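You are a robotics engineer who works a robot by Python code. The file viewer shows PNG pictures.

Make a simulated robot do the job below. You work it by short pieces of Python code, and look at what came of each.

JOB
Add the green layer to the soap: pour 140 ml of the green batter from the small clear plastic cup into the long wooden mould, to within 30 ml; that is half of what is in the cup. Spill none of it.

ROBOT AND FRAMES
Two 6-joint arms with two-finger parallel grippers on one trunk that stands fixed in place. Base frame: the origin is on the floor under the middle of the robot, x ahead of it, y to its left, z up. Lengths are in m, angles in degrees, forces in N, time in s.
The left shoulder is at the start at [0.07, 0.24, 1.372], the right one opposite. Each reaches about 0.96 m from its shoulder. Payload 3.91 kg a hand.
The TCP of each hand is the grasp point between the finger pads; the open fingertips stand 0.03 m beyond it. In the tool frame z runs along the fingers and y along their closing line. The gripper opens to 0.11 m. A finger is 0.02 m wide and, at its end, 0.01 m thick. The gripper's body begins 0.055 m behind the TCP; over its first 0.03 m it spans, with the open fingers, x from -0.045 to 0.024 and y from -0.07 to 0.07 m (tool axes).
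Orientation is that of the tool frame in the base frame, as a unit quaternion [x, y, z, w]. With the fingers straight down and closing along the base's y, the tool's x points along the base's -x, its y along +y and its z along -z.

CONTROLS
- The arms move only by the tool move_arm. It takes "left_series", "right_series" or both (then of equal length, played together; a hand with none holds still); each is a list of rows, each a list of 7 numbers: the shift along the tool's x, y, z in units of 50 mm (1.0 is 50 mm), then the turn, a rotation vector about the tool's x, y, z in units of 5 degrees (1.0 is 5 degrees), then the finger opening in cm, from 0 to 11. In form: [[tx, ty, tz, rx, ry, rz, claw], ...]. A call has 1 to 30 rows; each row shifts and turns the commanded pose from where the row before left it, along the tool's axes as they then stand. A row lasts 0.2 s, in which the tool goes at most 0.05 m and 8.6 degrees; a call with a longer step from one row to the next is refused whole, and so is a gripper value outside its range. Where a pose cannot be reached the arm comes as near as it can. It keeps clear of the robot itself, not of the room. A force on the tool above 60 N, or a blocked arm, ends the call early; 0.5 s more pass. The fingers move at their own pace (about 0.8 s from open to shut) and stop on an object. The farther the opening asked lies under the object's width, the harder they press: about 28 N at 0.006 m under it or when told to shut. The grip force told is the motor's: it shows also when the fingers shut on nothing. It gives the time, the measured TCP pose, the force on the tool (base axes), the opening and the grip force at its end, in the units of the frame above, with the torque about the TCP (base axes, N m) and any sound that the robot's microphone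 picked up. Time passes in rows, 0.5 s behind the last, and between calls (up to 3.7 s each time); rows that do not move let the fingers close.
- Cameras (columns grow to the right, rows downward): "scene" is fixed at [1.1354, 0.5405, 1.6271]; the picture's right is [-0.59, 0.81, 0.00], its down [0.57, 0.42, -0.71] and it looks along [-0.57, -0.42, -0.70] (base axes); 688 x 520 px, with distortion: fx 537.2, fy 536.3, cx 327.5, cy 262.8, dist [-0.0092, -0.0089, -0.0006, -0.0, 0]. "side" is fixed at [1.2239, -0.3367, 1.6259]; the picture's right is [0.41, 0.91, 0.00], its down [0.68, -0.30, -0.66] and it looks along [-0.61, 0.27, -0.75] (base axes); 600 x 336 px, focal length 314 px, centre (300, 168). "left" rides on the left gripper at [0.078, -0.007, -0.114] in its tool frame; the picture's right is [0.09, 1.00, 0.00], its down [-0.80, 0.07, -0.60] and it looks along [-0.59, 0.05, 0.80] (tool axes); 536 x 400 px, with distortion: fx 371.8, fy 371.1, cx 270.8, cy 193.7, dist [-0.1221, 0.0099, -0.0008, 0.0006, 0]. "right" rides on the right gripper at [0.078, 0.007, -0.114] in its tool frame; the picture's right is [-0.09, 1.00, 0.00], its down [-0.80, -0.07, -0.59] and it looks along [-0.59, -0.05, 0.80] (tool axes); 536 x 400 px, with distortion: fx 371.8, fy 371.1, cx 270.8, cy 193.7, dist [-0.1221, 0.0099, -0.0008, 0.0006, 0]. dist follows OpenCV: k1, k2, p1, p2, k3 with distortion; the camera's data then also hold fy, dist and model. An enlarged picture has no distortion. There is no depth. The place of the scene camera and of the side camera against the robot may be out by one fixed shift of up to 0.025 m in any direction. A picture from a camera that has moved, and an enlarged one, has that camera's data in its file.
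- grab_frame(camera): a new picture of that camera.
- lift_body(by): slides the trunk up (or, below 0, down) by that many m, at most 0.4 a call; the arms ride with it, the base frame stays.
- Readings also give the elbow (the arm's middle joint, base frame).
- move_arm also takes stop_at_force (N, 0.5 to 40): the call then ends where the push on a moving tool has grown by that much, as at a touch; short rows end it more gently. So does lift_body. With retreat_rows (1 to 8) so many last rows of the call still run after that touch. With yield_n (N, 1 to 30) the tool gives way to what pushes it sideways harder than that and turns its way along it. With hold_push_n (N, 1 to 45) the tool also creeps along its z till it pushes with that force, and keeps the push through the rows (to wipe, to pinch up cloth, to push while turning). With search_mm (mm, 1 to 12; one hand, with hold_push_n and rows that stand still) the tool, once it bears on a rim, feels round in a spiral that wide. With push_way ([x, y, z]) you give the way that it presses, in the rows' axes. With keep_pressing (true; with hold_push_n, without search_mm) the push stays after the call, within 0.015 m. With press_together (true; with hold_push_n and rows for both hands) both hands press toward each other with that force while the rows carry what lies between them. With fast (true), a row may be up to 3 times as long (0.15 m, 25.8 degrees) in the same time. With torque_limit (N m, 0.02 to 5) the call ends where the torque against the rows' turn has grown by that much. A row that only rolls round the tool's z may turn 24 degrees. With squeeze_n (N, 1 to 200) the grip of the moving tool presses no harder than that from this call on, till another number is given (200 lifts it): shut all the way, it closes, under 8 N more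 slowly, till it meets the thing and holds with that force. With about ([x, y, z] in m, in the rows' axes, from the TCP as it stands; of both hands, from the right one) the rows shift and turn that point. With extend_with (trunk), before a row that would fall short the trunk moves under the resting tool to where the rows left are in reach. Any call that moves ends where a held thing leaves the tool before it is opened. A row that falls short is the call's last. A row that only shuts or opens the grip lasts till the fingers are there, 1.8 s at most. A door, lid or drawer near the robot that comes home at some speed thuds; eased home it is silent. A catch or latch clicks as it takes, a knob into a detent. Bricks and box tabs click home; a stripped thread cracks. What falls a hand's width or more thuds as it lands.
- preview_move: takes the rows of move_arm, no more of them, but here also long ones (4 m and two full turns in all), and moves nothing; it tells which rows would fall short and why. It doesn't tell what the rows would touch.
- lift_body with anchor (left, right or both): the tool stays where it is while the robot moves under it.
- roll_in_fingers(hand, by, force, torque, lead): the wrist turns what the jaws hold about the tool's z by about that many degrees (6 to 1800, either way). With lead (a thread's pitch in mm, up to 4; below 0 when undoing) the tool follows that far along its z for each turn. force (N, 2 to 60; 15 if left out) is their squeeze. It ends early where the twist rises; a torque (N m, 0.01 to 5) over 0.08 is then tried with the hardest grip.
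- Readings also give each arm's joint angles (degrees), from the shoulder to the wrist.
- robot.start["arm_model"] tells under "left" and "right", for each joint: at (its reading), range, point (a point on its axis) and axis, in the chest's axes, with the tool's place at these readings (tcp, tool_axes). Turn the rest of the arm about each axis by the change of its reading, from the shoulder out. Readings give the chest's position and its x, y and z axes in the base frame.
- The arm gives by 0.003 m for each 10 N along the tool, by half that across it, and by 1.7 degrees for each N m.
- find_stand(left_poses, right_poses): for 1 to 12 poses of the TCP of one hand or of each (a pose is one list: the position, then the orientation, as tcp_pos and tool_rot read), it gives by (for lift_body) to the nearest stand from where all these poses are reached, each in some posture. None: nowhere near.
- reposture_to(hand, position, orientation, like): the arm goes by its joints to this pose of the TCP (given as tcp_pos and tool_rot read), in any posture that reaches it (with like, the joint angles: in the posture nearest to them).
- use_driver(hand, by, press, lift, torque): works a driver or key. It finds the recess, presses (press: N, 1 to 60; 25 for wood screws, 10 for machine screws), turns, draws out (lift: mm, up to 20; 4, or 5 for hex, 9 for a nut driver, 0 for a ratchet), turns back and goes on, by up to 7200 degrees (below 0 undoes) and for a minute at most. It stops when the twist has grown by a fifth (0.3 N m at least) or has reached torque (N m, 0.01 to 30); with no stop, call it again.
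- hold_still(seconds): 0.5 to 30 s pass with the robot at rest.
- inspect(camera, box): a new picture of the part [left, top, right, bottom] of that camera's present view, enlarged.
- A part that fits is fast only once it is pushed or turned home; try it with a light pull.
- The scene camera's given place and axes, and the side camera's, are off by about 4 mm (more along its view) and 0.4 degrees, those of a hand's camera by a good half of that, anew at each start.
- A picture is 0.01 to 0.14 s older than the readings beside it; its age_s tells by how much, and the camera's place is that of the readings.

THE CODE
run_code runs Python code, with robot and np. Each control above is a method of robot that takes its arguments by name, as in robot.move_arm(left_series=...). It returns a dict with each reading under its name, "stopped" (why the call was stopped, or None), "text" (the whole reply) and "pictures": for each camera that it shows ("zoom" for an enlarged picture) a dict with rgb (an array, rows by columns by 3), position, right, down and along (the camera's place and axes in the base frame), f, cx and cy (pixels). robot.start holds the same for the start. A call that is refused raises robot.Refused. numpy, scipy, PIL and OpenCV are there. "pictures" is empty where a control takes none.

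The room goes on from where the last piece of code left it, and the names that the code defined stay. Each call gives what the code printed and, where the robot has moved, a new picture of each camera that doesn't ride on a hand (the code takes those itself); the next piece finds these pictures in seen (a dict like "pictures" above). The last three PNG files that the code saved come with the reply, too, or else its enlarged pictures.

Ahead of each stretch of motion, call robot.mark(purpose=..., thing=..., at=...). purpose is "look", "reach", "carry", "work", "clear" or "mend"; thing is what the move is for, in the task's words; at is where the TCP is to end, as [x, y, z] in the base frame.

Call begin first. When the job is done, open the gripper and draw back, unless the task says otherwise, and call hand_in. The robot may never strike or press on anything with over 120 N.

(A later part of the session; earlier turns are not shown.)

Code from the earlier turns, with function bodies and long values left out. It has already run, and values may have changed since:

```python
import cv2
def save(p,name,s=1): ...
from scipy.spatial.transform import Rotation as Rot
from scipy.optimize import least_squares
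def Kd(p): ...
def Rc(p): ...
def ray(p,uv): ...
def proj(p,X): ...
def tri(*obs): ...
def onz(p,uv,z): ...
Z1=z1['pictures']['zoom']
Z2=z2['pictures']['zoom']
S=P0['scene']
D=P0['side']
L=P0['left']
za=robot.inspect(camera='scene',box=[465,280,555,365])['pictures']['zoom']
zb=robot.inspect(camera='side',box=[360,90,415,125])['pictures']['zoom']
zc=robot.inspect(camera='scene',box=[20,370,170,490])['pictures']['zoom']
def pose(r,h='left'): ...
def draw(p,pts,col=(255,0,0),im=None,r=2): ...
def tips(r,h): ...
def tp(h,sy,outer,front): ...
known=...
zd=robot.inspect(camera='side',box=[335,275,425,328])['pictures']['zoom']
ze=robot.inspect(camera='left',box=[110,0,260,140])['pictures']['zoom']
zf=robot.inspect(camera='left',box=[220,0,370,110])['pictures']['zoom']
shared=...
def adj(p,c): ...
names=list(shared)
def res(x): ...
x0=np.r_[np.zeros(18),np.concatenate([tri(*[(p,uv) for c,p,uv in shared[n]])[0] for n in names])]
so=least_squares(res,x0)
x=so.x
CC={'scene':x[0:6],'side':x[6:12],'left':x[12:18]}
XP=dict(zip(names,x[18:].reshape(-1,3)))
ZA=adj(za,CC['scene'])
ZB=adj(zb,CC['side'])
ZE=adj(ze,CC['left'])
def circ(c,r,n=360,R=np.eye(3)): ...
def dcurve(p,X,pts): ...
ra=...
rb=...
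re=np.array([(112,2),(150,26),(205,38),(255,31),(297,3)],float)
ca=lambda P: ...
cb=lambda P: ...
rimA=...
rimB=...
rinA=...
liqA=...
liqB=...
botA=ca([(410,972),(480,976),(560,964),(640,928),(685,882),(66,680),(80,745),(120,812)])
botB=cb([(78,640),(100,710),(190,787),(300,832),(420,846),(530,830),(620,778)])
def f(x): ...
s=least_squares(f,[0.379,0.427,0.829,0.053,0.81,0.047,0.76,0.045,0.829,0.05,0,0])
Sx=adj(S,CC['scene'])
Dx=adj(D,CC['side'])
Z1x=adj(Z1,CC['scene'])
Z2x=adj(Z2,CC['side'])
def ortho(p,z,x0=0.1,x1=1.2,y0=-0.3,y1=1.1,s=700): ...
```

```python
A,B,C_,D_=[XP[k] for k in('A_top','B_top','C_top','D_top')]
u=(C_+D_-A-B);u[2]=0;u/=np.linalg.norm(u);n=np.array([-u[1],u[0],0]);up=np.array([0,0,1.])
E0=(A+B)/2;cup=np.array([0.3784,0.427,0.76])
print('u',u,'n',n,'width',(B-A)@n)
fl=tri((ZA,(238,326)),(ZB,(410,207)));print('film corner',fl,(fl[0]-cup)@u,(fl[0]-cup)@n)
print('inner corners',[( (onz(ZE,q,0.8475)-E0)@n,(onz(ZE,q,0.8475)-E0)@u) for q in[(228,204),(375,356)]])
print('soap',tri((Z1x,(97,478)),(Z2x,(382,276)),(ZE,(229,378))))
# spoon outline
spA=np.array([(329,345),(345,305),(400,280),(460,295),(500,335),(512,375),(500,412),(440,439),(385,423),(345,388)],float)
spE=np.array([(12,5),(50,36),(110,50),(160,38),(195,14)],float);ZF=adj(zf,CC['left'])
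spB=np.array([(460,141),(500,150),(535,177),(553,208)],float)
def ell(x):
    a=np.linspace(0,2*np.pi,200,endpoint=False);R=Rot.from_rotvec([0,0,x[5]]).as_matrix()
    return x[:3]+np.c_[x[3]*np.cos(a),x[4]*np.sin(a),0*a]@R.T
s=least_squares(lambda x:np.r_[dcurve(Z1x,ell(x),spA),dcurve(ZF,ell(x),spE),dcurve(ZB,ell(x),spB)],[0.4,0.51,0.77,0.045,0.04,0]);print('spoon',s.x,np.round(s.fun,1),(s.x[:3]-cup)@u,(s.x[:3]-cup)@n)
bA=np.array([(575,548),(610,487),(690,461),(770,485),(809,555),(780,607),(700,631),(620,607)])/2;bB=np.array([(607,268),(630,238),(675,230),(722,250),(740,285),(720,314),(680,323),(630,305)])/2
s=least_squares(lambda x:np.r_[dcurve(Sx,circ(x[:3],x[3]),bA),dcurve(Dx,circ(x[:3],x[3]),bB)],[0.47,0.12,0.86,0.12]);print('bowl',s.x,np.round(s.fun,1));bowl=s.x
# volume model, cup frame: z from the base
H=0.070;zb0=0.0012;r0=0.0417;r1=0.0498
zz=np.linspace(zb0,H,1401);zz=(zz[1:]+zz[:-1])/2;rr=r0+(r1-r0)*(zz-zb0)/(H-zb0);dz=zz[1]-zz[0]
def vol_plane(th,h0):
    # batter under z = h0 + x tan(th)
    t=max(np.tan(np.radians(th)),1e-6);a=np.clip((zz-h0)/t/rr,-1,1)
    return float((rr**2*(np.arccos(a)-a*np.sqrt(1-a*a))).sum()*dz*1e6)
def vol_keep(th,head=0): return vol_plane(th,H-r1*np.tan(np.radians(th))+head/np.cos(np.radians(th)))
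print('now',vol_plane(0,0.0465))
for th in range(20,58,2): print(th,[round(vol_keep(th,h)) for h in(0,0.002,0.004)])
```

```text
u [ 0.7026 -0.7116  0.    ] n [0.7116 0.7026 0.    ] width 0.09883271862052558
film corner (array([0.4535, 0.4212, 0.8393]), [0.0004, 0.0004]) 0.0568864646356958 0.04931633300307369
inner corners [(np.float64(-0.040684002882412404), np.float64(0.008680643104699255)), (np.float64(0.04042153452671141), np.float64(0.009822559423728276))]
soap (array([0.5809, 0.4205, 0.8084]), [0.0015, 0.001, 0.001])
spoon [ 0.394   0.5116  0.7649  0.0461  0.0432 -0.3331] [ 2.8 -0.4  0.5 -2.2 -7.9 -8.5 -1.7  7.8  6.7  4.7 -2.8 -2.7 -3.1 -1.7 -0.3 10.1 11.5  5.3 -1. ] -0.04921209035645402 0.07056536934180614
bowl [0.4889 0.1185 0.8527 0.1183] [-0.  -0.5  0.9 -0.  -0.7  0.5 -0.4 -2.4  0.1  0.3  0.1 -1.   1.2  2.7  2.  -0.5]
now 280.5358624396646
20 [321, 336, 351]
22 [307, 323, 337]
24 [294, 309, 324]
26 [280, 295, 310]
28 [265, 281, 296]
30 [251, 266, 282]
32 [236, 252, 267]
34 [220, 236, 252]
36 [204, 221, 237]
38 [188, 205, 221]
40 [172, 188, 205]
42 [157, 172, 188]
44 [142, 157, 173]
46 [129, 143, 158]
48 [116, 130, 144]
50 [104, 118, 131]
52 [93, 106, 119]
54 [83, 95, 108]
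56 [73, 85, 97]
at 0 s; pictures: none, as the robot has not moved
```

```python
AM=robot.start['arm_model']['left']
def fk(q,r=robot.start,links=False):
    R=np.eye(3);t=np.zeros(3);pts=[]
    for i in range(7):
        ax=np.array(AM['axis'][i]);p=np.array(AM['point'][i]);pts.append(R@p+t)
        if np.linalg.norm(ax)<0.5: continue
        Ri=Rot.from_rotvec(ax/np.linalg.norm(ax)*np.radians(q[i]-AM['at'][i])).as_matrix()
        t=t+R@(p-Ri@p);R=R@Ri
    Cx=np.array(r['chest axes']).T;cp=np.array(r['chest position'])
    T=cp+Cx@(R@np.array(AM['tcp'])+t);RR=Cx@R@np.array(AM['tool_axes']).T
    return (T,RR,np.array([cp+Cx@p for p in pts])) if links else (T,RR)
def ik(T,R,q0,r=robot.start):
    idx=[0,1,3,4,5,6]
    def f(x):
        q=np.zeros(7);q[idx]=x;t,Rr=fk(q,r);return np.r_[(t-T)*5,Rot.from_matrix(Rr@R.T).as_rotvec()]
    s=least_squares(f,np.array(q0)[idx]);q=np.zeros(7);q[idx]=s.x;return q,np.linalg.norm(s.fun)
def grasp_R(d,pitch):
    z=d*np.cos(np.radians(pitch))-up*np.sin(np.radians(pitch));x=up-(up@z)*z;x/=np.linalg.norm(x);return np.c_[x,np.cross(z,x),z]
def rows_from(T0,R0,poses,claw):
    out=[];claw=np.broadcast_to(claw,(len(poses),))
    for (T,R),c in zip(poses,claw):
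        out.append([*map(float,R0.T@(T-T0)/0.05),*map(float,np.degrees(Rot.from_matrix(R0.T@R).as_rotvec())/5),float(c)]);T0,R0=T,R
    return out
PITCH=18
Rg=grasp_R(n,PITCH)
Tg=cup+up*0.039-Rg[:,2]*0.014
print(Tg,Rot.from_matrix(Rg).as_quat())
T0,R0=pose(robot.start);q0=robot.start['left_joint angles']
Tpre=Tg-Rg[:,2]*0.085+up*0.0
def sm(s): s=np.clip(s,0,1);return s*s*(3-2*s)
def bez(P,s):
    P=[np.array(p) for p in P]
    while len(P)>1: P=[a+(b-a)*s for a,b in zip(P[:-1],P[1:])]
    return P[0]
rv=Rot.from_matrix(Rg@R0.T).as_rotvec();print(np.degrees(np.linalg.norm(rv)),rv/np.linalg.norm(rv))
N=28;path=[]
for i in range(1,N+1):
    s=sm(i/N);path.append((bez([T0,T0+[-0.05,-0.08,-0.03],Tpre-n*0.03+up*0.10,Tpre],s),Rot.from_rotvec(rv*s).as_matrix()@R0))
q=q0
for T,R in path[1::2]+[(Tg,Rg)]:
    q,e=ik(T,R,q);print(T,np.round(q),round(e,4),fk(q,links=True)[2][3])
print(robot.preview_move(left_series=rows_from(T0,R0,path+[(Tg,Rg)],11))['text'])
```

```text
[0.3689 0.4176 0.8033] [ 0.7484  0.3072  0.5438 -0.2232]
144.1887714639169 [ 0.5706  0.2343 -0.7871]
[0.434  0.5365 1.1013] [-25. 106.   0. 110.  95. -62.  21.] 0.0 [0.1365 0.6337 1.4648]
[0.4275 0.5264 1.0967] [-29. 110.   0. 113.  92. -60.  22.] 0.0 [0.1549 0.6249 1.4849]
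[0.4168 0.5103 1.0876] [-34. 116.   0. 117.  88. -57.  24.] 0.0 [0.188  0.6071 1.5114]
[0.4023 0.4891 1.0727] [-41. 125.   0. 122.  80. -53.  30.] 0.0 [0.2408 0.5744 1.5369]
[0.3848 0.4643 1.0515] [-50. 137.   0. 127.  69. -51.  41.] 0.0 [0.3149 0.5184 1.5475]
[0.3657 0.4379 1.0242] [-62. 151.   0. 130.  58. -53.  54.] 0.0 [0.3969 0.4353 1.5251]
[0.347  0.4125 0.9924] [-74. 166.   0. 131.  53. -59.  64.] 0.0 [0.4575 0.3388 1.4652]
[0.3308 0.3906 0.9582] [-85. 177.   0. 129.  54. -67.  66.] 0.0 [0.4801 0.2582 1.3875]
[0.3186 0.3739 0.9242] [-95. 184.   0. 125.  56. -76.  62.] 0.0 [0.4758 0.213  1.3141]
[0.3113 0.3636 0.8929] [-104.  186.    0.  120.   56.  -86.   55.] 0.0 [0.4616 0.1999 1.2543]
[0.3085 0.359  0.8666] [-111.  185.    0.  114.   54.  -94.   46.] 0.0 [0.446  0.2054 1.21  ]
[0.3089 0.3586 0.8466] [-115.  183.    0.  110.   50. -100.   39.] 0.0 [0.4329 0.2175 1.1806]
[0.3105 0.36   0.834 ] [-118.  182.    0.  107.   46. -103.   33.] 0.0 [0.4242 0.2282 1.1642]
[0.3114 0.3608 0.8296] [-118.  181.    0.  106.   45. -105.   31.] 0.0 [0.4211 0.2325 1.1589]
[0.3689 0.4176 0.8033] [-117.  172.    0.   97.   35.  -98.   23.] 0.0 [0.4246 0.2941 1.172 ]
left hand would fall short: row 12, 13, 14, 15, 16, 17, 18, 19, 20, 21, 22, 23, 24, 25, 26, 27, 28, 29 (row 12: joint 2 at its end (1 is at the shoulder); short by 0.012 m and 4.0 degrees; another posture of the arm reaches the last pose; with extend_with the robot looks for a place from which the rows are in reach)
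at 0 s; pictures: scene, side
```

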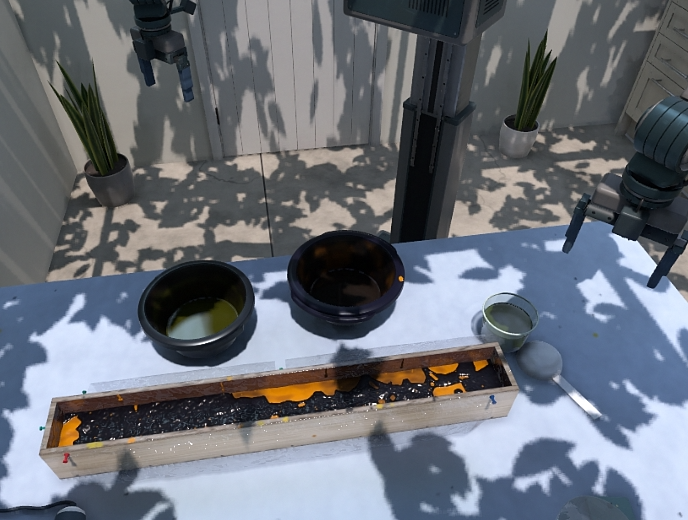

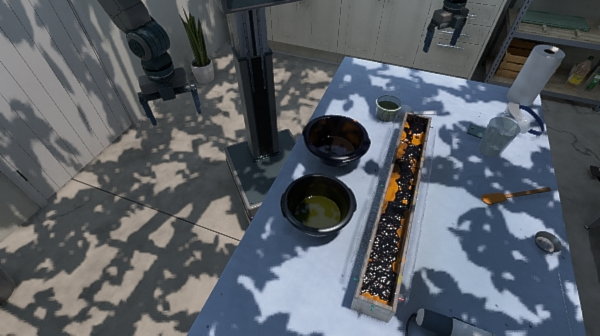

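```python
RNG=np.array(AM['range']);rng=np.random.default_rng(0)
def wrap(q): return (np.array(q)+180)%360-180
def margin(q):
    idx=[0,1,3,4,5,6];return float(np.min(np.minimum(q-RNG[:,0],RNG[:,1]-q)[idx]))
def allik(T,R,r=robot.start,k=40):
    out=[]
    for _ in range(k):
        q,e=ik(T,R,rng.uniform(RNG[:,0],RNG[:,1]),r);q=wrap(q)
        if e<1e-4 and not any(np.abs(wrap(q-o)).max()<1 for o in out): out.append(q)
    return sorted(out,key=lambda q:-margin(q))
def cup_pose(th,lip):
    Rk=Rot.from_rotvec(n*np.radians(th)).as_matrix()
    return lip-Rk@(u*0.052+up*H),Rk
def hand_for(base,Rk): return base+Rk@(Tg-cup),Rk@Rg
lip=E0+u*0.19;lip[2]=0.92
for nm,(T,R) in dict(pre=(Tpre,Rg),grasp=(Tg,Rg),over=hand_for(*cup_pose(0,lip+up*0.025)),pour=hand_for(*cup_pose(48,lip))).items():
    print(nm,T)
    for q in allik(T,R):
        if margin(q)>-15: print('   ',np.round(q),round(margin(q)),fk(q,links=True)[2][3])
```

```text
pre [0.3114 0.3608 0.8296]
    [-35.  -1.   0. 106.  95.  42.  99.] 22 [-0.1504  0.2325  1.0259]
    [-35.  -1.   0. 106. -85. -42. -81.] 22 [-0.1504  0.2324  1.0259]
grasp [0.3689 0.4176 0.8033]
    [-27.   8.   0.  97. 103.  43.  99.] 31 [-0.093   0.2942  0.9993]
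    [-27.   8.   0.  97. -77. -43. -81.] 31 [-0.093   0.2941  0.9993]
over [0.5952 0.3649 0.9183]
    [  2.  -0.   0.  93. 119.  50.  66.] 23 [0.1064 0.2379 0.9629]
    [   2.   -0.    0.   93.  -61.  -50. -114.] 23 [0.1064 0.2379 0.9629]
pour [0.5934 0.3667 0.9408]
    [  6.  -4.   0.  89. 103.  60.  28.] 19 [0.1352 0.2106 0.9675]
    [   6.   -4.    0.   89.  -77.  -60. -153.] 19 [0.1352 0.2105 0.9675]
at 0 s; pictures: none, as the robot has not moved
```

```python
q0=np.array(robot.start['left_joint angles'],float)
Tpre=Tg-Rg[:,2]*0.085+up*0.02
qpre,_=ik(Tpre,Rg,[-35,-1,0,106,95,42,99]);print(qpre,Tpre)
e0=T0-fk(q0)[0];print(e0)
N=24;path=[]
for i in range(1,N+1):
    s=sm(i/N);q=q0+(qpre-q0)*s;T,R,Lk=fk(q,links=True);R=Rot.from_matrix(R).as_matrix();T=T+e0*(1-s);path.append((T,R))
    print(i,T,R[:,2],np.round(q),Lk[5])
rows=rows_from(T0,R0,path+[(Tg,Rg)],11)
print(np.round([np.linalg.norm(r[:3]) for r in rows],2),np.round([5*np.linalg.norm(r[3:6]) for r in rows],1))
print(robot.preview_move(left_series=rows)['text'])
```

```text
[-36.3829  -1.0392   0.     109.8525  97.908   42.1902  94.9794] [0.3114 0.3608 0.8496]
[ 0.0028  0.0019 -0.0028]
1 [0.4365 0.5382 1.0997] [ 0.0079 -0.0128 -0.9999] [-22. 102.   0. 110.  94. -65.  22.] [0.4321 0.5388 1.2925]
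2 [0.4373 0.5331 1.0914] [ 0.0297 -0.0478 -0.9984] [-22. 100.   0. 110.  94. -63.  23.] [0.4288 0.5404 1.2839]
3 [0.4387 0.5248 1.0788] [ 0.0654 -0.1021 -0.9926] [-23.  98.   0. 110.  94. -61.  25.] [0.4235 0.5424 1.27  ]
4 [0.4405 0.5134 1.0631] [ 0.1149 -0.1712 -0.9785] [-23.  95.   0. 110.  94. -57.  27.] [0.416  0.5442 1.2516]
5 [0.4429 0.4995 1.0457] [ 0.1779 -0.2495 -0.9519] [-24.  91.   0. 110.  94. -53.  30.] [0.4065 0.5452 1.2291]
6 [0.4456 0.4836 1.028 ] [ 0.2538 -0.3294 -0.9094] [-24.  86.   0. 110.  94. -49.  33.] [0.395  0.5445 1.2032]
7 [0.4487 0.4665 1.0111] [ 0.3414 -0.4027 -0.8493] [-25.  81.   0. 110.  94. -43.  37.] [0.3815 0.5415 1.1746]
8 [0.4517 0.4495 0.9956] [ 0.4384 -0.4602 -0.772 ] [-26.  75.   0. 110.  95. -37.  41.] [0.3663 0.5355 1.1443]
9 [0.4544 0.4336 0.982 ] [ 0.5413 -0.4937 -0.6806] [-26.  70.   0. 110.  95. -31.  45.] [0.3496 0.5261 1.1132]
10 [0.4562 0.4199 0.9701] [ 0.6453 -0.4965 -0.5806] [-27.  63.   0. 110.  95. -25.  49.] [0.3318 0.513  1.0822]
11 [0.4564 0.4089 0.9596] [ 0.7446 -0.4649 -0.479 ] [-28.  57.   0. 110.  95. -18.  54.] [0.3133 0.4962 1.0522]
12 [0.4544 0.4011 0.9498] [ 0.8328 -0.399  -0.3838] [-29.  51.   0. 110.  96. -12.  58.] [0.2948 0.4759 1.0242]
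13 [0.4496 0.3961 0.9401] [ 0.9041 -0.3025 -0.302 ] [-30.  44.   0. 110.  96.  -5.  63.] [0.2766 0.4527 0.9987]
14 [0.4416 0.3932 0.93  ] [ 0.9537 -0.1824 -0.2389] [-31.  38.   0. 110.  96.   2.  67.] [0.2594 0.4271 0.9765]
15 [0.4304 0.3915 0.9193] [ 0.9791 -0.0482 -0.1974] [-32.  32.   0. 110.  97.   8.  72.] [0.2435 0.4    0.9577]
16 [0.4162 0.3901 0.908 ] [ 0.98    0.0903 -0.1774] [-33.  26.   0. 110.  97.  14.  76.] [0.2293 0.3724 0.9424]
17 [0.3998 0.388  0.8965] [ 0.9586  0.2236 -0.1764] [-33.  20.   0. 110.  97.  20.  80.] [0.2171 0.3452 0.9306]
18 [0.3821 0.3849 0.8854] [ 0.9195  0.3442 -0.1901] [-34.  15.   0. 110.  97.  25.  84.] [0.207  0.3192 0.922 ]
19 [0.3642 0.3806 0.8751] [ 0.8687  0.4471 -0.2132] [-35.  11.   0. 110.  97.  30.  87.] [0.1988 0.2955 0.916 ]
20 [0.3474 0.3755 0.8663] [ 0.8134  0.5297 -0.2405] [-35.   7.   0. 110.  98.  34.  90.] [0.1926 0.2747 0.9122]
21 [0.3327 0.3702 0.8591] [ 0.7605  0.5919 -0.2671] [-36.   3.   0. 110.  98.  38.  92.] [0.1881 0.2576 0.91  ]
22 [0.3213 0.3654 0.8539] [ 0.7166  0.6348 -0.2891] [-36.   1.   0. 110.  98.  40.  94.] [0.1851 0.2448 0.9089]
23 [0.314  0.3621 0.8507] [ 0.6872  0.6599 -0.3038] [-36.  -1.   0. 110.  98.  42.  95.] [0.1834 0.2367 0.9085]
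24 [0.3114 0.3608 0.8496] [ 0.6767  0.6682 -0.309 ] [-36.  -1.   0. 110.  98.  42.  95.] [0.1828 0.2339 0.9083]
[0.07 0.2  0.3  0.39 0.45 0.48 0.48 0.46 0.42 0.36 0.3  0.25 0.24 0.26 0.31 0.36 0.4  0.42 0.42 0.39 0.34 0.27 0.17 0.06 1.86] [ 1.1  2.9  4.7  6.3  7.8  9.2 10.4 11.4 12.3 13.  13.5 13.8 13.9 13.7 13.4 12.7 11.9 10.9  9.7  8.3  6.8  5.1  3.2  1.1  0. ]
every row is in reach
at 0 s; pictures: scene, side
```

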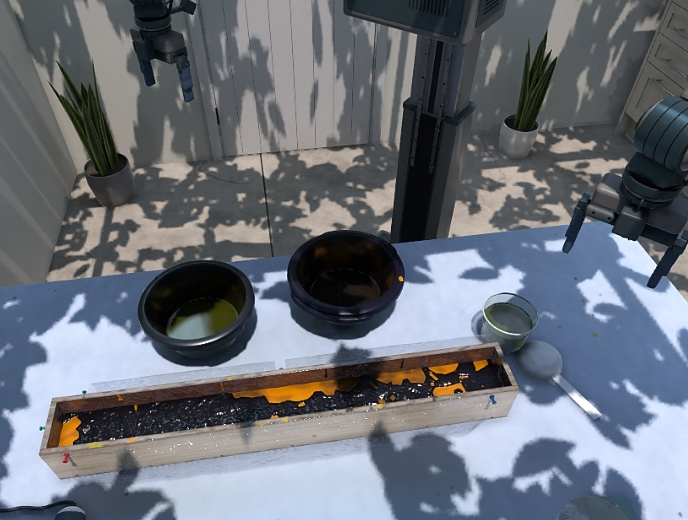

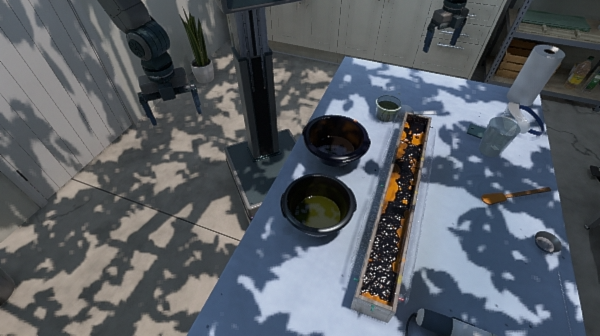

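```python
def boxpts(x,y,z,st=0.005):
    g=[np.linspace(a,b,max(2,int(abs(b-a)/st)+1)) for a,b in(x,y,z)];return np.array(np.meshgrid(*g)).reshape(3,-1).T
def handpts(w=0.11):
    h=w/2;P=[]
    for s in(-1,1):
        P+=[boxpts((-.01,.01),(s*h,s*(h+.01)),(0.0,.03)),boxpts((-.011,.011),(s*h,s*(h+.017)),(-.055,0.0)),boxpts((-.014,.014),(s*h,s*(h+.02)),(-.08,-.045))]
    P+=[boxpts((-.024,.024),(-.06,.06),(-.12,-.055),.008),boxpts((-.048,0),(-.02,.02),(-.11,-.055),.008),boxpts((.03,.1),(-.03,.02),(-.14,-.095),.008),boxpts((-.045,.045),(-.045,.045),(-.24,-.12),.01)]
    return np.vstack(P)
def d_cyl(P,c,r,ztop):
    return np.hypot(np.maximum(np.linalg.norm(P[:,:2]-c[:2],axis=1)-r,0),np.maximum(P[:,2]-ztop,0)).min()
def d_cup(P):
    rad=np.linalg.norm(P[:,:2]-cup[:2],axis=1);z=P[:,2]-cup[2]
    wall=np.hypot(np.maximum(rad-(0.0426+np.clip(z,0,H)/H*0.0082),0),np.maximum(z-H,0))
    return min(wall.min(),(np.hypot(rad-0.0515,z-0.0688)-0.002).min())
def d_mould(P):
    a=(P-E0)@u;b=(P-E0)@n
    return np.sqrt(np.maximum(-a,0)**2+np.maximum(np.abs(b)-0.05,0)**2+np.maximum(P[:,2]-0.8475,0)**2).min()
HP=handpts()
Tpre=Tg-Rg[:,2]*0.105+up*0.04
qpre,_=ik(Tpre,Rg,qpre);print(Tpre,qpre)
for s in np.linspace(0,1,17):
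    T,R=fk(q0+(qpre-q0)*s);P=T+HP@R.T
    print(round(s,2),T,np.round([d_cup(P),d_mould(P),d_cyl(P,bowl,0.13,0.865),P[:,2].min()-0.76],3))
for s in np.linspace(0,1,11):
    T=bez([Tpre,Tg-Rg[:,2]*0.07,Tg],s);P=T+HP@Rg.T
    print(round(s,2),T,np.round([d_cup(P),d_mould(P),d_cyl(P,bowl,0.13,0.865),P[:,2].min()-0.76,d_cyl(P,np.array([.394,.5116]),0.046,0.775)],4))
zs=robot.inspect(camera='scene',box=[505,325,615,430])
```

```text
[0.2979 0.3475 0.8758] [-39.4993  -3.9437   0.     115.1272  97.8658  41.2618  91.5108]
0.0 [0.4334 0.5381 1.1055] [0.245 0.233 0.31  0.315]
0.06 [0.4348 0.513  1.0694] [0.217 0.204 0.272 0.269]
0.12 [0.4363 0.4871 1.0395] [0.171 0.173 0.238 0.229]
0.19 [0.4381 0.4616 1.0154] [0.129 0.135 0.212 0.197]
0.25 [0.4399 0.438  0.9965] [0.101 0.101 0.195 0.172]
0.31 [0.4413 0.4171 0.9819] [0.083 0.077 0.182 0.154]
0.38 [0.4421 0.3997 0.9707] [0.069 0.071 0.156 0.14 ]
0.44 [0.4416 0.3862 0.9619] [0.062 0.078 0.128 0.13 ]
0.5 [0.4392 0.3766 0.9544] [0.059 0.088 0.105 0.124]
0.56 [0.4343 0.3705 0.9473] [0.06  0.096 0.088 0.121]
0.62 [0.4264 0.3672 0.9398] [0.064 0.103 0.078 0.119]
0.69 [0.4149 0.366  0.9315] [0.062 0.109 0.073 0.118]
0.75 [0.3994 0.3655 0.9219] [0.054 0.101 0.073 0.116]
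0.81 [0.3798 0.3647 0.9112] [0.058 0.104 0.076 0.109]
0.88 [0.3561 0.3622 0.8996] [0.065 0.123 0.08  0.1  ]
0.94 [0.3286 0.3568 0.8875] [0.046 0.144 0.087 0.093]
1.0 [0.2979 0.3475 0.8758] [0.057 0.158 0.094 0.087]
0.0 [0.2979 0.3475 0.8758] [0.0572 0.1581 0.094  0.0871 0.1391]
0.1 [0.3028 0.3524 0.8659] [0.0477 0.1497 0.0927 0.0772 0.1277]
0.2 [0.3083 0.3578 0.8566] [0.039  0.1412 0.0923 0.068  0.1162]
0.3 [0.3142 0.3636 0.8479] [0.0307 0.1325 0.0922 0.0593 0.1045]
0.4 [0.3206 0.3699 0.8398] [0.0225 0.1236 0.0922 0.0511 0.0927]
0.5 [0.3275 0.3767 0.8323] [0.0149 0.1139 0.0922 0.0436 0.0806]
0.6 [0.3348 0.384  0.8253] [0.0094 0.1036 0.0922 0.0366 0.0682]
0.7 [0.3426 0.3917 0.8189] [0.0085 0.0926 0.0923 0.0303 0.0556]
0.8 [0.3509 0.3999 0.8131] [0.0066 0.0809 0.093  0.0245 0.0426]
0.9 [0.3597 0.4085 0.8079] [0.0066 0.0686 0.0944 0.0193 0.0293]
1.0 [0.3689 0.4176 0.8033] [0.0066 0.0556 0.0966 0.0147 0.0159]
at 0 s; pictures: 018_zoom.png
```

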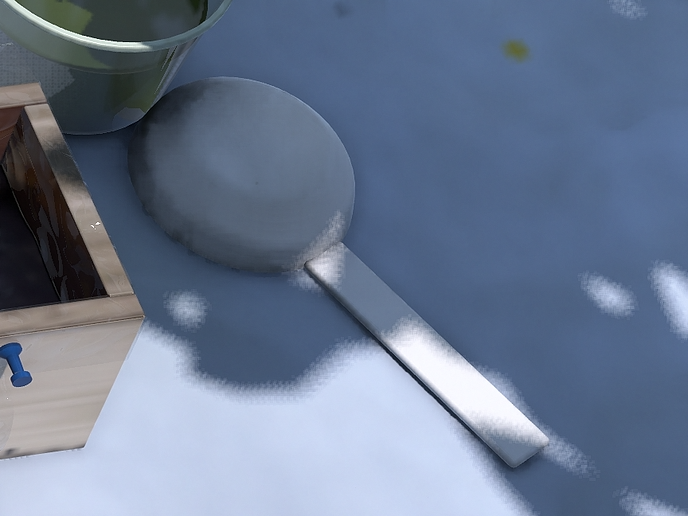

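```python
robot.mark(purpose='reach',thing='small clear plastic cup of green batter',at=[float(v) for v in Tg])
r=robot.reposture_to(hand='left',position=[float(v) for v in Tpre],orientation=[float(v) for v in Rot.from_matrix(Rg).as_quat()],like=[float(v) for v in qpre])
print(r['text'])
g=robot.grab_frame(camera='left');L1=g['pictures']['left'];print(g.keys())
im=draw(L1,circ([*cup[:2],0.8286],0.0535,40),r=1);im=draw(L1,circ([*cup[:2],0.7595],0.0426,40),im=im,r=1,col=(0,255,255))
save(im,'a.png',2)
```

```text
time: 5.5
left_tcp_pos: [0.2978, 0.3467, 0.8765]
left_tool_rot: [0.749, 0.305, 0.544, -0.222]
left_wrist_force: [-0.1, 0.0, 0.4]
left_wrist_torque: [0.04, 0.01, -0.03]
left_grip_width: 0.11
left_grasp_force: 0.1
left_joint angles: [-39.7, -3.8, 0.0, 115.4, 98.0, 41.1, 91.4]
left_elbow: [-0.1754, 0.2107, 1.0421]
right_tcp_pos: [0.4496, -0.3782, 1.1019]
right_tool_rot: [-0.001, 1.0, 0.001, -0.001]
right_wrist_force: [-0.3, 0.0, 0.0]
right_wrist_torque: [-0.01, 0.01, -0.02]
right_grip_width: 0.1101
right_grasp_force: 0.0
right_joint angles: [-41.2, 144.2, 0.0, 122.0, -69.1, 28.1, -138.8]
right_elbow: [0.3017, -0.4802, 1.6072]
trunk travel left (down, up): [-0.867, 0.073]
chest position: [0.002, -0.0019, 1.3707]
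chest axes: [[1.0, 0.0, -0.0014], [0.0, 1.0, 0.0008], [0.0014, -0.0008, 1.0]]
dict_keys(['stopped', 'text', 'taken', 'pictures'])
at 6 s; pictures: scene, side, a.png
```

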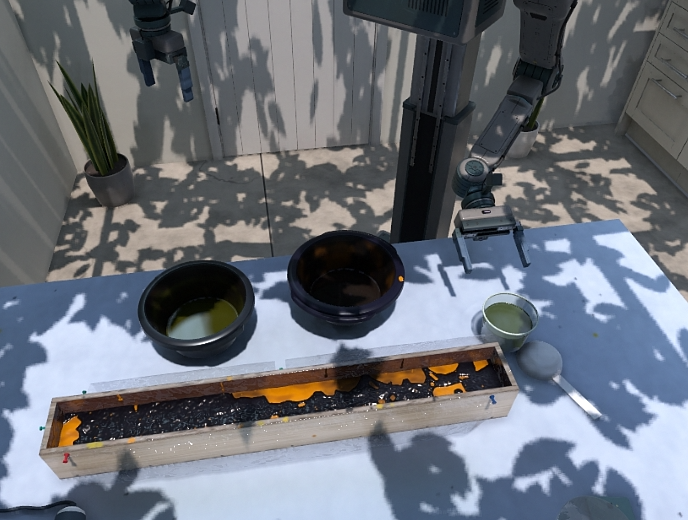

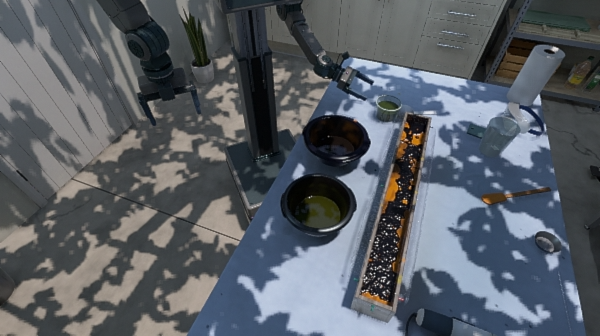

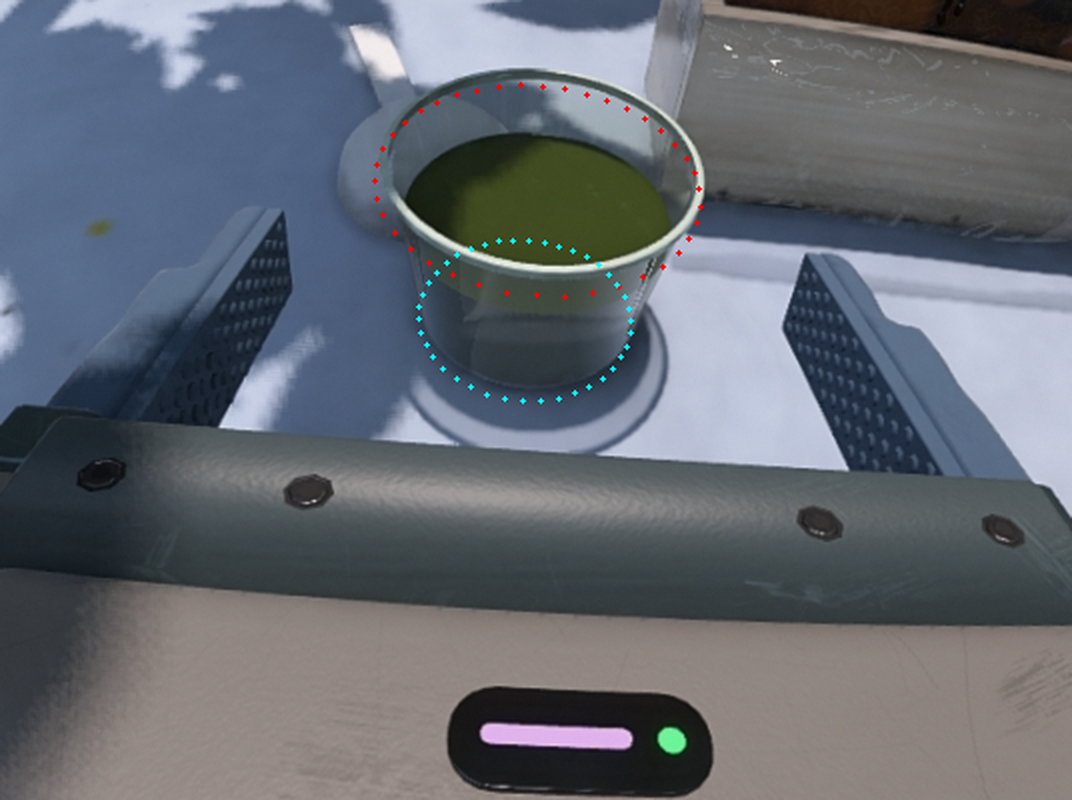

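```python
r1_=robot.hold_still(seconds=2);print(r1_['text']);F0=np.array(r1_['left_wrist_force']);M0=np.array(r1_['left_wrist_torque'])
L1=robot.grab_frame(camera='left')['pictures']['left'];print({a:b for a,b in L1.items() if a!='rgb'})
im=draw(L1,circ([*cup[:2],0.8286],0.0535,40),r=1);im=draw(L1,tips(r1_,'left'),im=im,r=1,col=(0,255,255))
im=draw(L1,[XP['A_top'],[*XP['A_top'][:2],0.76],XP['sp1'],XP['sp2']],im=im,r=1,col=(0,255,0))
save(im,'a.png',2)
zg=robot.inspect(camera='scene',box=[435,215,555,305])['pictures']['zoom'];zh=robot.inspect(camera='side',box=[330,62,410,122])['pictures']['zoom']
save(draw(adj(zg,CC['scene']),tips(r1_,'left'),r=1),'b.png',2);save(draw(adj(zh,CC['side']),tips(r1_,'left'),r=1),'c.png',2)
```

```text
time: 7.5
left_tcp_pos: [0.2978, 0.3467, 0.8767]
left_tool_rot: [0.749, 0.305, 0.544, -0.222]
left_wrist_force: [0.5, -0.5, 0.7]
left_mean force: [-0.21, 0.11, 0.0]
left_wrist_torque: [0.01, 0.0, 0.01]
left_grip_width: 0.11
left_grasp_force: 0.0
left_joint angles: [-39.7, -3.9, 0.0, 115.4, 98.0, 41.1, 91.4]
left_elbow: [-0.1754, 0.2107, 1.0421]
right_tcp_pos: [0.4496, -0.3782, 1.1019]
right_tool_rot: [-0.001, 1.0, 0.001, -0.001]
right_wrist_force: [0.0, 0.4, 0.1]
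right_mean force: [-0.04, 0.0, -0.15]
right_wrist_torque: [-0.01, 0.03, 0.01]
right_grip_width: 0.1101
right_grasp_force: 0.3
right_joint angles: [-41.2, 144.2, 0.0, 122.0, -69.1, 28.1, -138.8]
right_elbow: [0.3017, -0.4802, 1.6072]
trunk travel left (down, up): [-0.867, 0.073]
chest position: [0.002, -0.002, 1.3707]
chest axes: [[1.0, 0.0, -0.0014], [0.0, 1.0, 0.0009], [0.0014, -0.0009, 1.0]]
{'position': array([0.2323, 0.2932, 0.9852]), 'right': array([ 0.7167, -0.6923,  0.0832]), 'down': array([-0.5309, -0.6191, -0.5786]), 'along': array([ 0.4522,  0.3706, -0.8113]), 'f': 371.8, 'cx': 270.8, 'cy': 193.7, 'fy': 371.1, 'dist': array([-0.1221,  0.0099, -0.0008,  0.0006,  0.    ]), 'model': 'radial', 'age_s': 0.024}
at 8 s; pictures: scene, side, a.png, b.png, c.png
```

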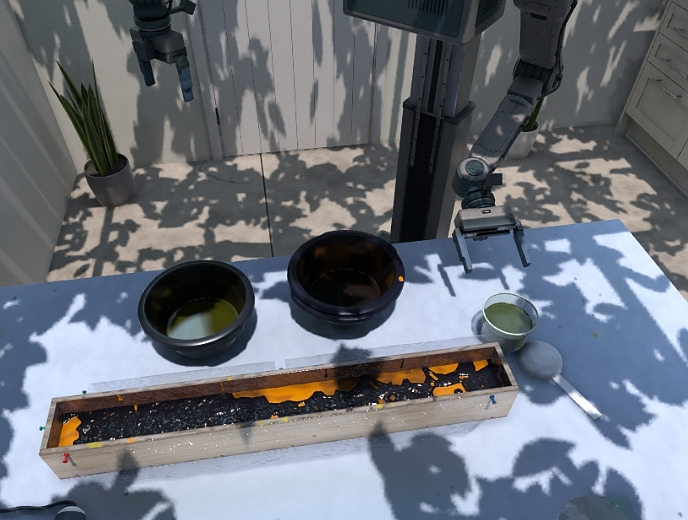

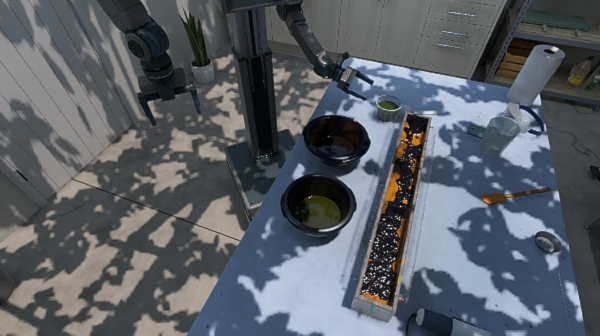

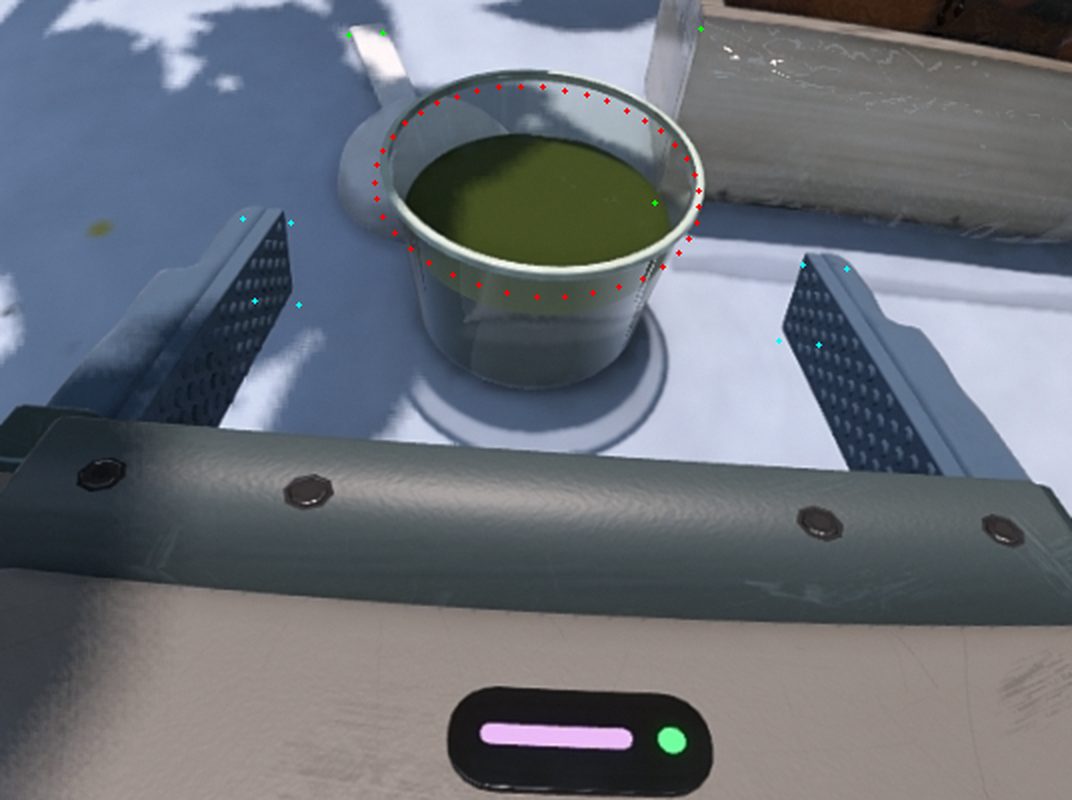

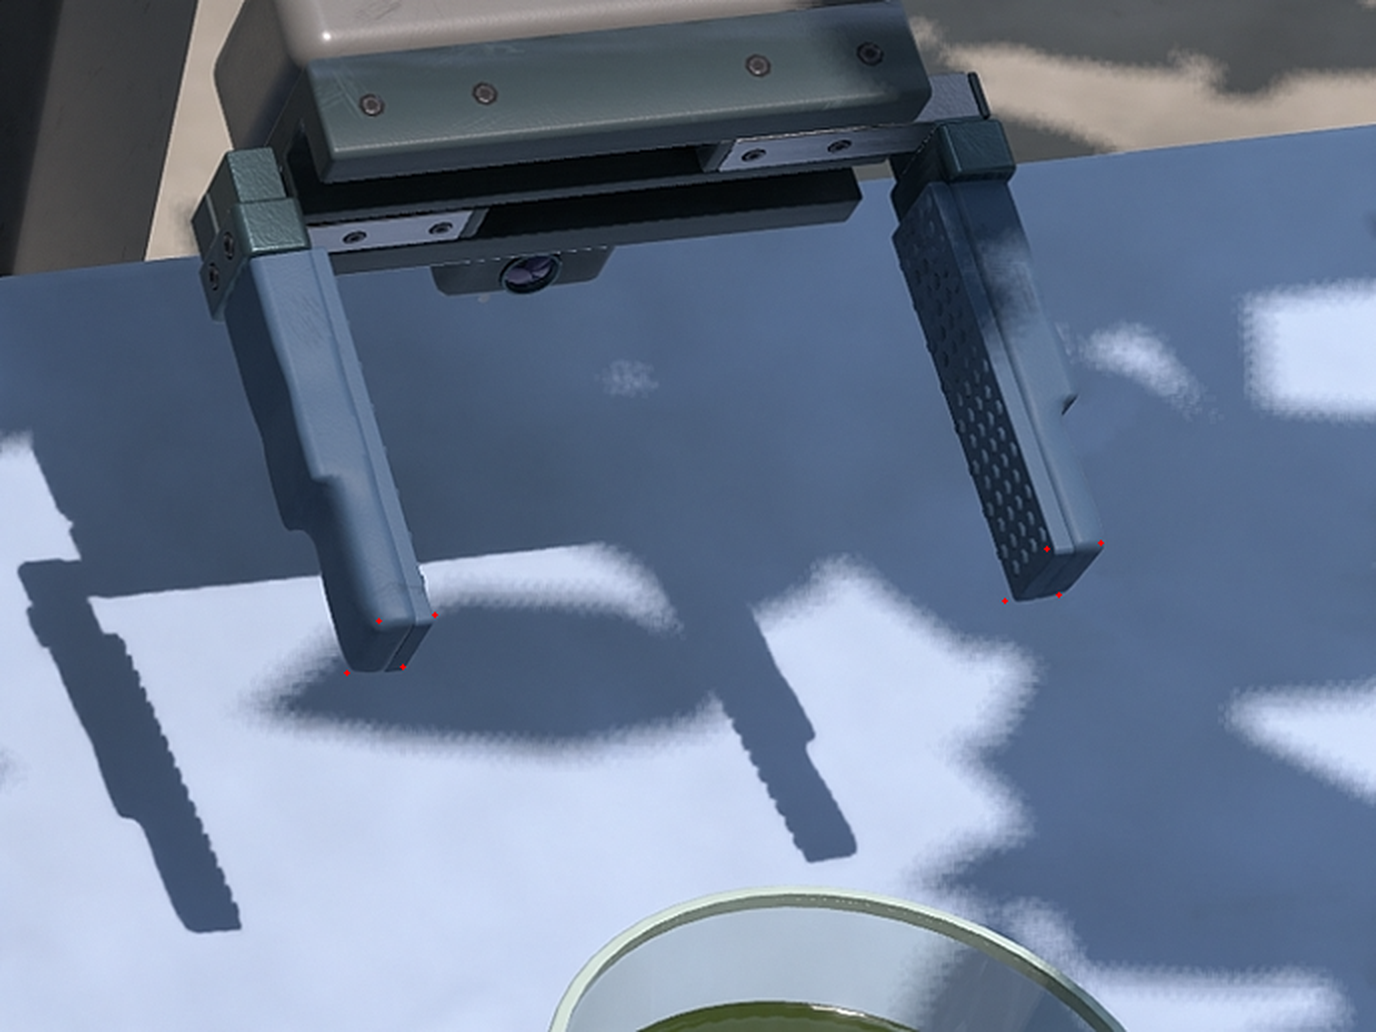

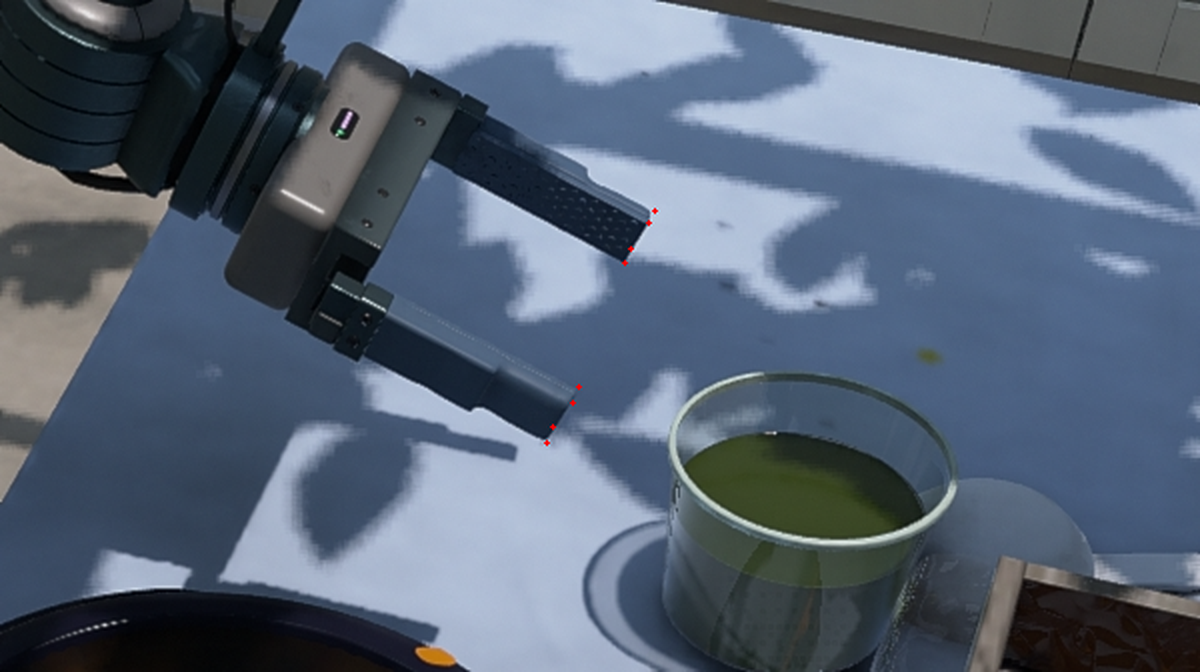

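```python
F0=np.array(r1_['left_mean force'])
def adjh(p,c):
    M=Rc(p).T;return adj(p,np.r_[M@c[:3],M@c[3:]])
h2=lambda P:(np.array(P,float)+.5)/2-.5
T1,R1=pose(r1_)
ft=lambda x,y:T1+R1@np.array([x*0.01,y*0.056,0.03])
known2=[('left',L1,ft(1,-1),h2((283,211))),('left',L1,ft(-1,-1),h2((292,290))),('left',L1,ft(1,1),h2((806,253))),('left',L1,ft(-1,1),h2((783,327))),
('scene',zg,ft(1,1),h2((433,619))),('scene',zg,ft(-1,1),h2((402,670))),('scene',zg,ft(1,-1),h2((1057,552))),('scene',zg,ft(-1,-1),h2((1015,601))),
('side',zh,ft(1,-1),h2((647,222))),('side',zh,ft(-1,-1),h2((624,261)))]
rimL=h2([(381,165),(400,112),(460,78),(530,68),(600,80),(660,108),(695,148),(705,185),(690,228),(630,267),(550,278),(470,259),(410,219)])
botL=h2([(425,325),(450,360),(490,382),(540,390),(590,378),(625,350)])
liqL=h2([(408,190),(450,150),(520,134),(600,149),(650,185),(668,220)])
sh2={k:list(v) for k,v in shared.items()}
sh2['sp1'].append(('left',L1,h2((349,26))));sh2['sp2'].append(('left',L1,h2((384,24))));sh2['A_top'].append(('left',L1,h2((706,14))))
sh2['spot']=[('left',L1,h2((99,228))),('scene',Z1,(642,258)),('side',zb,(414,36))]
nm2=list(sh2)
def tor(p,c,Rm,rb,pts):
    return dcurve(p,circ(c,Rm),pts)/p['f']-sg*rb/np.linalg.norm(np.array(c)-p['position'])
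sg=np.sign(dcurve(ZA,circ([*cup[:2],0.8286],0.045),rimA).mean())
def res2(x):
    C={'scene':x[0:6],'side':x[6:12],'left':x[12:18]};k=x[18:26];X=x[26:].reshape(-1,3);r=[]
    a=lambda cam,p:(adjh if cam=='left' else adj)(p,C[cam])
    for cam,p,Xk,uv in known+known2:
        r+=list((proj(a(cam,p),Xk)[0]-uv)/p['f']/(0.0012 if cam!='left' else 0.003))
    for i,nn in enumerate(nm2):
        for cam,p,uv in sh2[nn]:
            r+=list((proj(a(cam,p),X[i])[0]-uv)/p['f']/(0.001 if cam!='left' else 0.003))
    for cam,p,ri,li,bo,w in[('scene',za,rimA,liqA,botA,.001),('side',zb,rimB,liqB,botB,.001),('left',L1,rimL,liqL,botL,.004)]:
        p=a(cam,p)
        r+=list(tor(p,[k[0],k[1],k[2]],k[3],0.0018,ri)/w)+list(dcurve(p,circ([k[0],k[1],k[4]],k[5]),li)/p['f']/w)+list(dcurve(p,circ([k[0],k[1],k[6]],k[7]),bo)/p['f']/w)
    for kk in('scene','side'): r+=list(C[kk][:3]/0.015)+list(C[kk][3:]/np.radians(0.4))
    r+=list(C['left'][:3]/0.003)+list(C['left'][3:]/np.radians(0.3))
    r+=[(X[0,2]-X[1,2])/0.001,(X[0,2]-X[3,2])/0.001,(X[0,2]-X[4,2])/0.001,(X[2,2]-X[5,2])/0.001,(X[2,2]-X[8,2])/0.001,(X[2,2]-k[6])/0.001]
    r+=list((X[1,:2]-X[2,:2])/0.001)+list((X[4,:2]-X[5,:2])/0.001)
    return np.array(r)
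x0=np.r_[CC['scene'],CC['side'],np.zeros(6),0.3784,0.427,0.8286,0.0516,0.8056,0.047,0.7595,0.0426,np.concatenate([XP[k] for k in names]),onz(Z1x,(642,258),0.76)]
so=least_squares(res2,x0,x_scale=0.01);x=so.x
CC={'scene':x[0:6],'side':x[6:12],'left':x[12:18]}
for k in CC: print(k,CC[k][:3],np.degrees(CC[k][3:]))
kf=x[18:26];print('cup',kf);XP=dict(zip(nm2,x[26:].reshape(-1,3)));print(XP);print(np.round(so.fun,1))
```

```text
scene [-0.0152 -0.0074  0.0019] [ 0.0898 -0.3058 -0.1721]
side [-0.0163 -0.0027  0.0038] [-0.1061 -0.0363  0.2613]
left [0.0004 0.0023 0.001 ] [-0.1197 -0.05   -0.0074]
cup [0.3805 0.4268 0.8308 0.0513 0.8075 0.047  0.7611 0.0427]
{'A_top': array([0.474 , 0.4377, 0.8492]), 'B_top': array([0.5442, 0.5068, 0.849 ]), 'B_bot': array([0.5437, 0.5073, 0.7609]), 'C_top': array([ 1.0126, -0.1087,  0.8492]), 'D_top': array([ 1.0826, -0.0393,  0.8492]), 'D_bot': array([ 1.0825, -0.0393,  0.7605]), 'sp1': array([0.4451, 0.6434, 0.764 ]), 'sp2': array([0.4622, 0.6347, 0.7632]), 'spot': array([0.2684, 0.5791, 0.7605])}
[ 1.4  1.3 -0.5 -0.2 -0.3  0.4  0.1  0.5  0.7  0.2 -0.3  0.1  0.7  0.6 -0.8 -0.1 -0.6  0.4  0.7 -0.2 -1.5 -0.1 -0.1 -1.3  0.   0.7  0.8 -0.7 -0.
  1.1 -0.1 -0.4 -0.3 -0.4 -0.3 -0.5 -0.3 -0.1  0.1  0.  -0.3  0.2 -0.1 -0.1  0.3 -0.  -0.3  0.4 -0.5  0.4  0.6 -0.4  0.3  0.4 -0.1 -0.3 -0.9  0.6
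  0.2 -0.5  0.  -0.1  0.   0.   0.1 -0.1  0.   0.  -0.5 -0.1  0.2 -0.3  1.3 -0.1 -0.3  0.3 -1.1  0.4  0.8 -0.   0.4  0.3 -0.7 -0.2 -0.1 -0.2  0.2
 -0.1  0.3 -0.1  0.1 -0.3  0.1 -0.4 -0.1  0.2  0.   0.   0.5  0.  -0.3 -0.4 -0.1  0.2  0.6  0.4  0.7  0.4  0.4  0.2  0.1  0.5 -0.3  0.2  0.3  0.5
  0.6  0.2 -0.1  0.2  0.4 -0.1 -0.2 -0.   0.2  0.6 -0.3 -0.2 -0.1  0.  -0.2 -0.4 -0.2 -0.3 -0.2 -0.1 -0.3 -0.1 -0.4 -0.8 -0.8 -0.3  0.3  0.3 -0.
 -0.2 -0.8 -0.5 -0.   0.4  0.4 -0.  -0.5 -1.1 -0.7 -0.2 -0.  -0.3 -0.1 -0.  -0.1  0.2 -0.1 -0.1 -0.2 -0.2 -0.1 -0.2  0.7  0.1  0.2 -0.1  0.4  0.1
  0.2  0.3  0.   0.1 -0.9 -1.5  0.5  0.1 -0.3 -0.4 -0.6 -0.5  0.3  0.3  0.2  0.5  0.4  0.5 -1.  -0.5  0.1  0.2 -0.8 -0.4 -1.1 -0.2  0.3 -0.3 -0.1
  0.7  0.1  0.8  0.3 -0.4 -0.2 -0.   0.2  0.   0.   0.4  0.5 -0.2  0.5 -0.4  0.1 -0. ]
at 8 s; pictures: none, as the robot has not moved
```

```python
cup=np.array([0.3805,0.4268,0.761]);H=0.0708
A,B,C_,D_=[XP[k] for k in('A_top','B_top','C_top','D_top')];E0=(A+B)/2;ZM=0.8492
Tg=cup+up*0.039-Rg[:,2]*0.013
Tn,Rn=pose(r1_)
N=11;path=[(bez([Tn,Tg-Rg[:,2]*0.075,Tg],sm(i/N)),Rg) for i in range(1,N+1)]
robot.mark(purpose='reach',thing='small clear plastic cup of green batter',at=[float(v) for v in Tg])
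r=robot.move_arm(left_series=rows_from(Tn,Rn,path,11))
def brief(r):
    print('t',r['time'],'stopped',r['stopped'],{k[5:]:v for k,v in r.items() if k.startswith('left_')},[l for l in r['text'].split('\n') if not l.startswith(('left_','right_','chest','trunk','time'))])
brief(r);print(Tg,r['pictures'].keys())
L2=robot.grab_frame(camera='left')['pictures']['left'];save(L2,'a.png',2)
save(robot.inspect(camera='scene',box=[445,255,585,360])['pictures']['zoom'],'b.png')
save(robot.inspect(camera='side',box=[340,72,425,127])['pictures']['zoom'],'c.png')
```

```text
t 10.1 stopped None {'tcp_pos': [0.3712, 0.4199, 0.8062], 'tool_rot': [0.747, 0.309, 0.543, -0.226], 'wrist_force': [0.0, 0.8, -0.4], 'wrist_torque': [-0.01, 0.0, 0.01], 'grip_width': 0.11, 'grasp_force': 0.0, 'joint angles': [-26.4, 8.1, 0.0, 97.7, 104.2, 43.6, 98.7], 'elbow': [-0.0911, 0.2993, 1.0014]} ["left joints allow a turn about the tool's z of: [270.0, -70.0]"]
[0.3717 0.4181 0.804 ] dict_keys([])
at 10 s; pictures: scene, side, a.png, b.png, c.png
```

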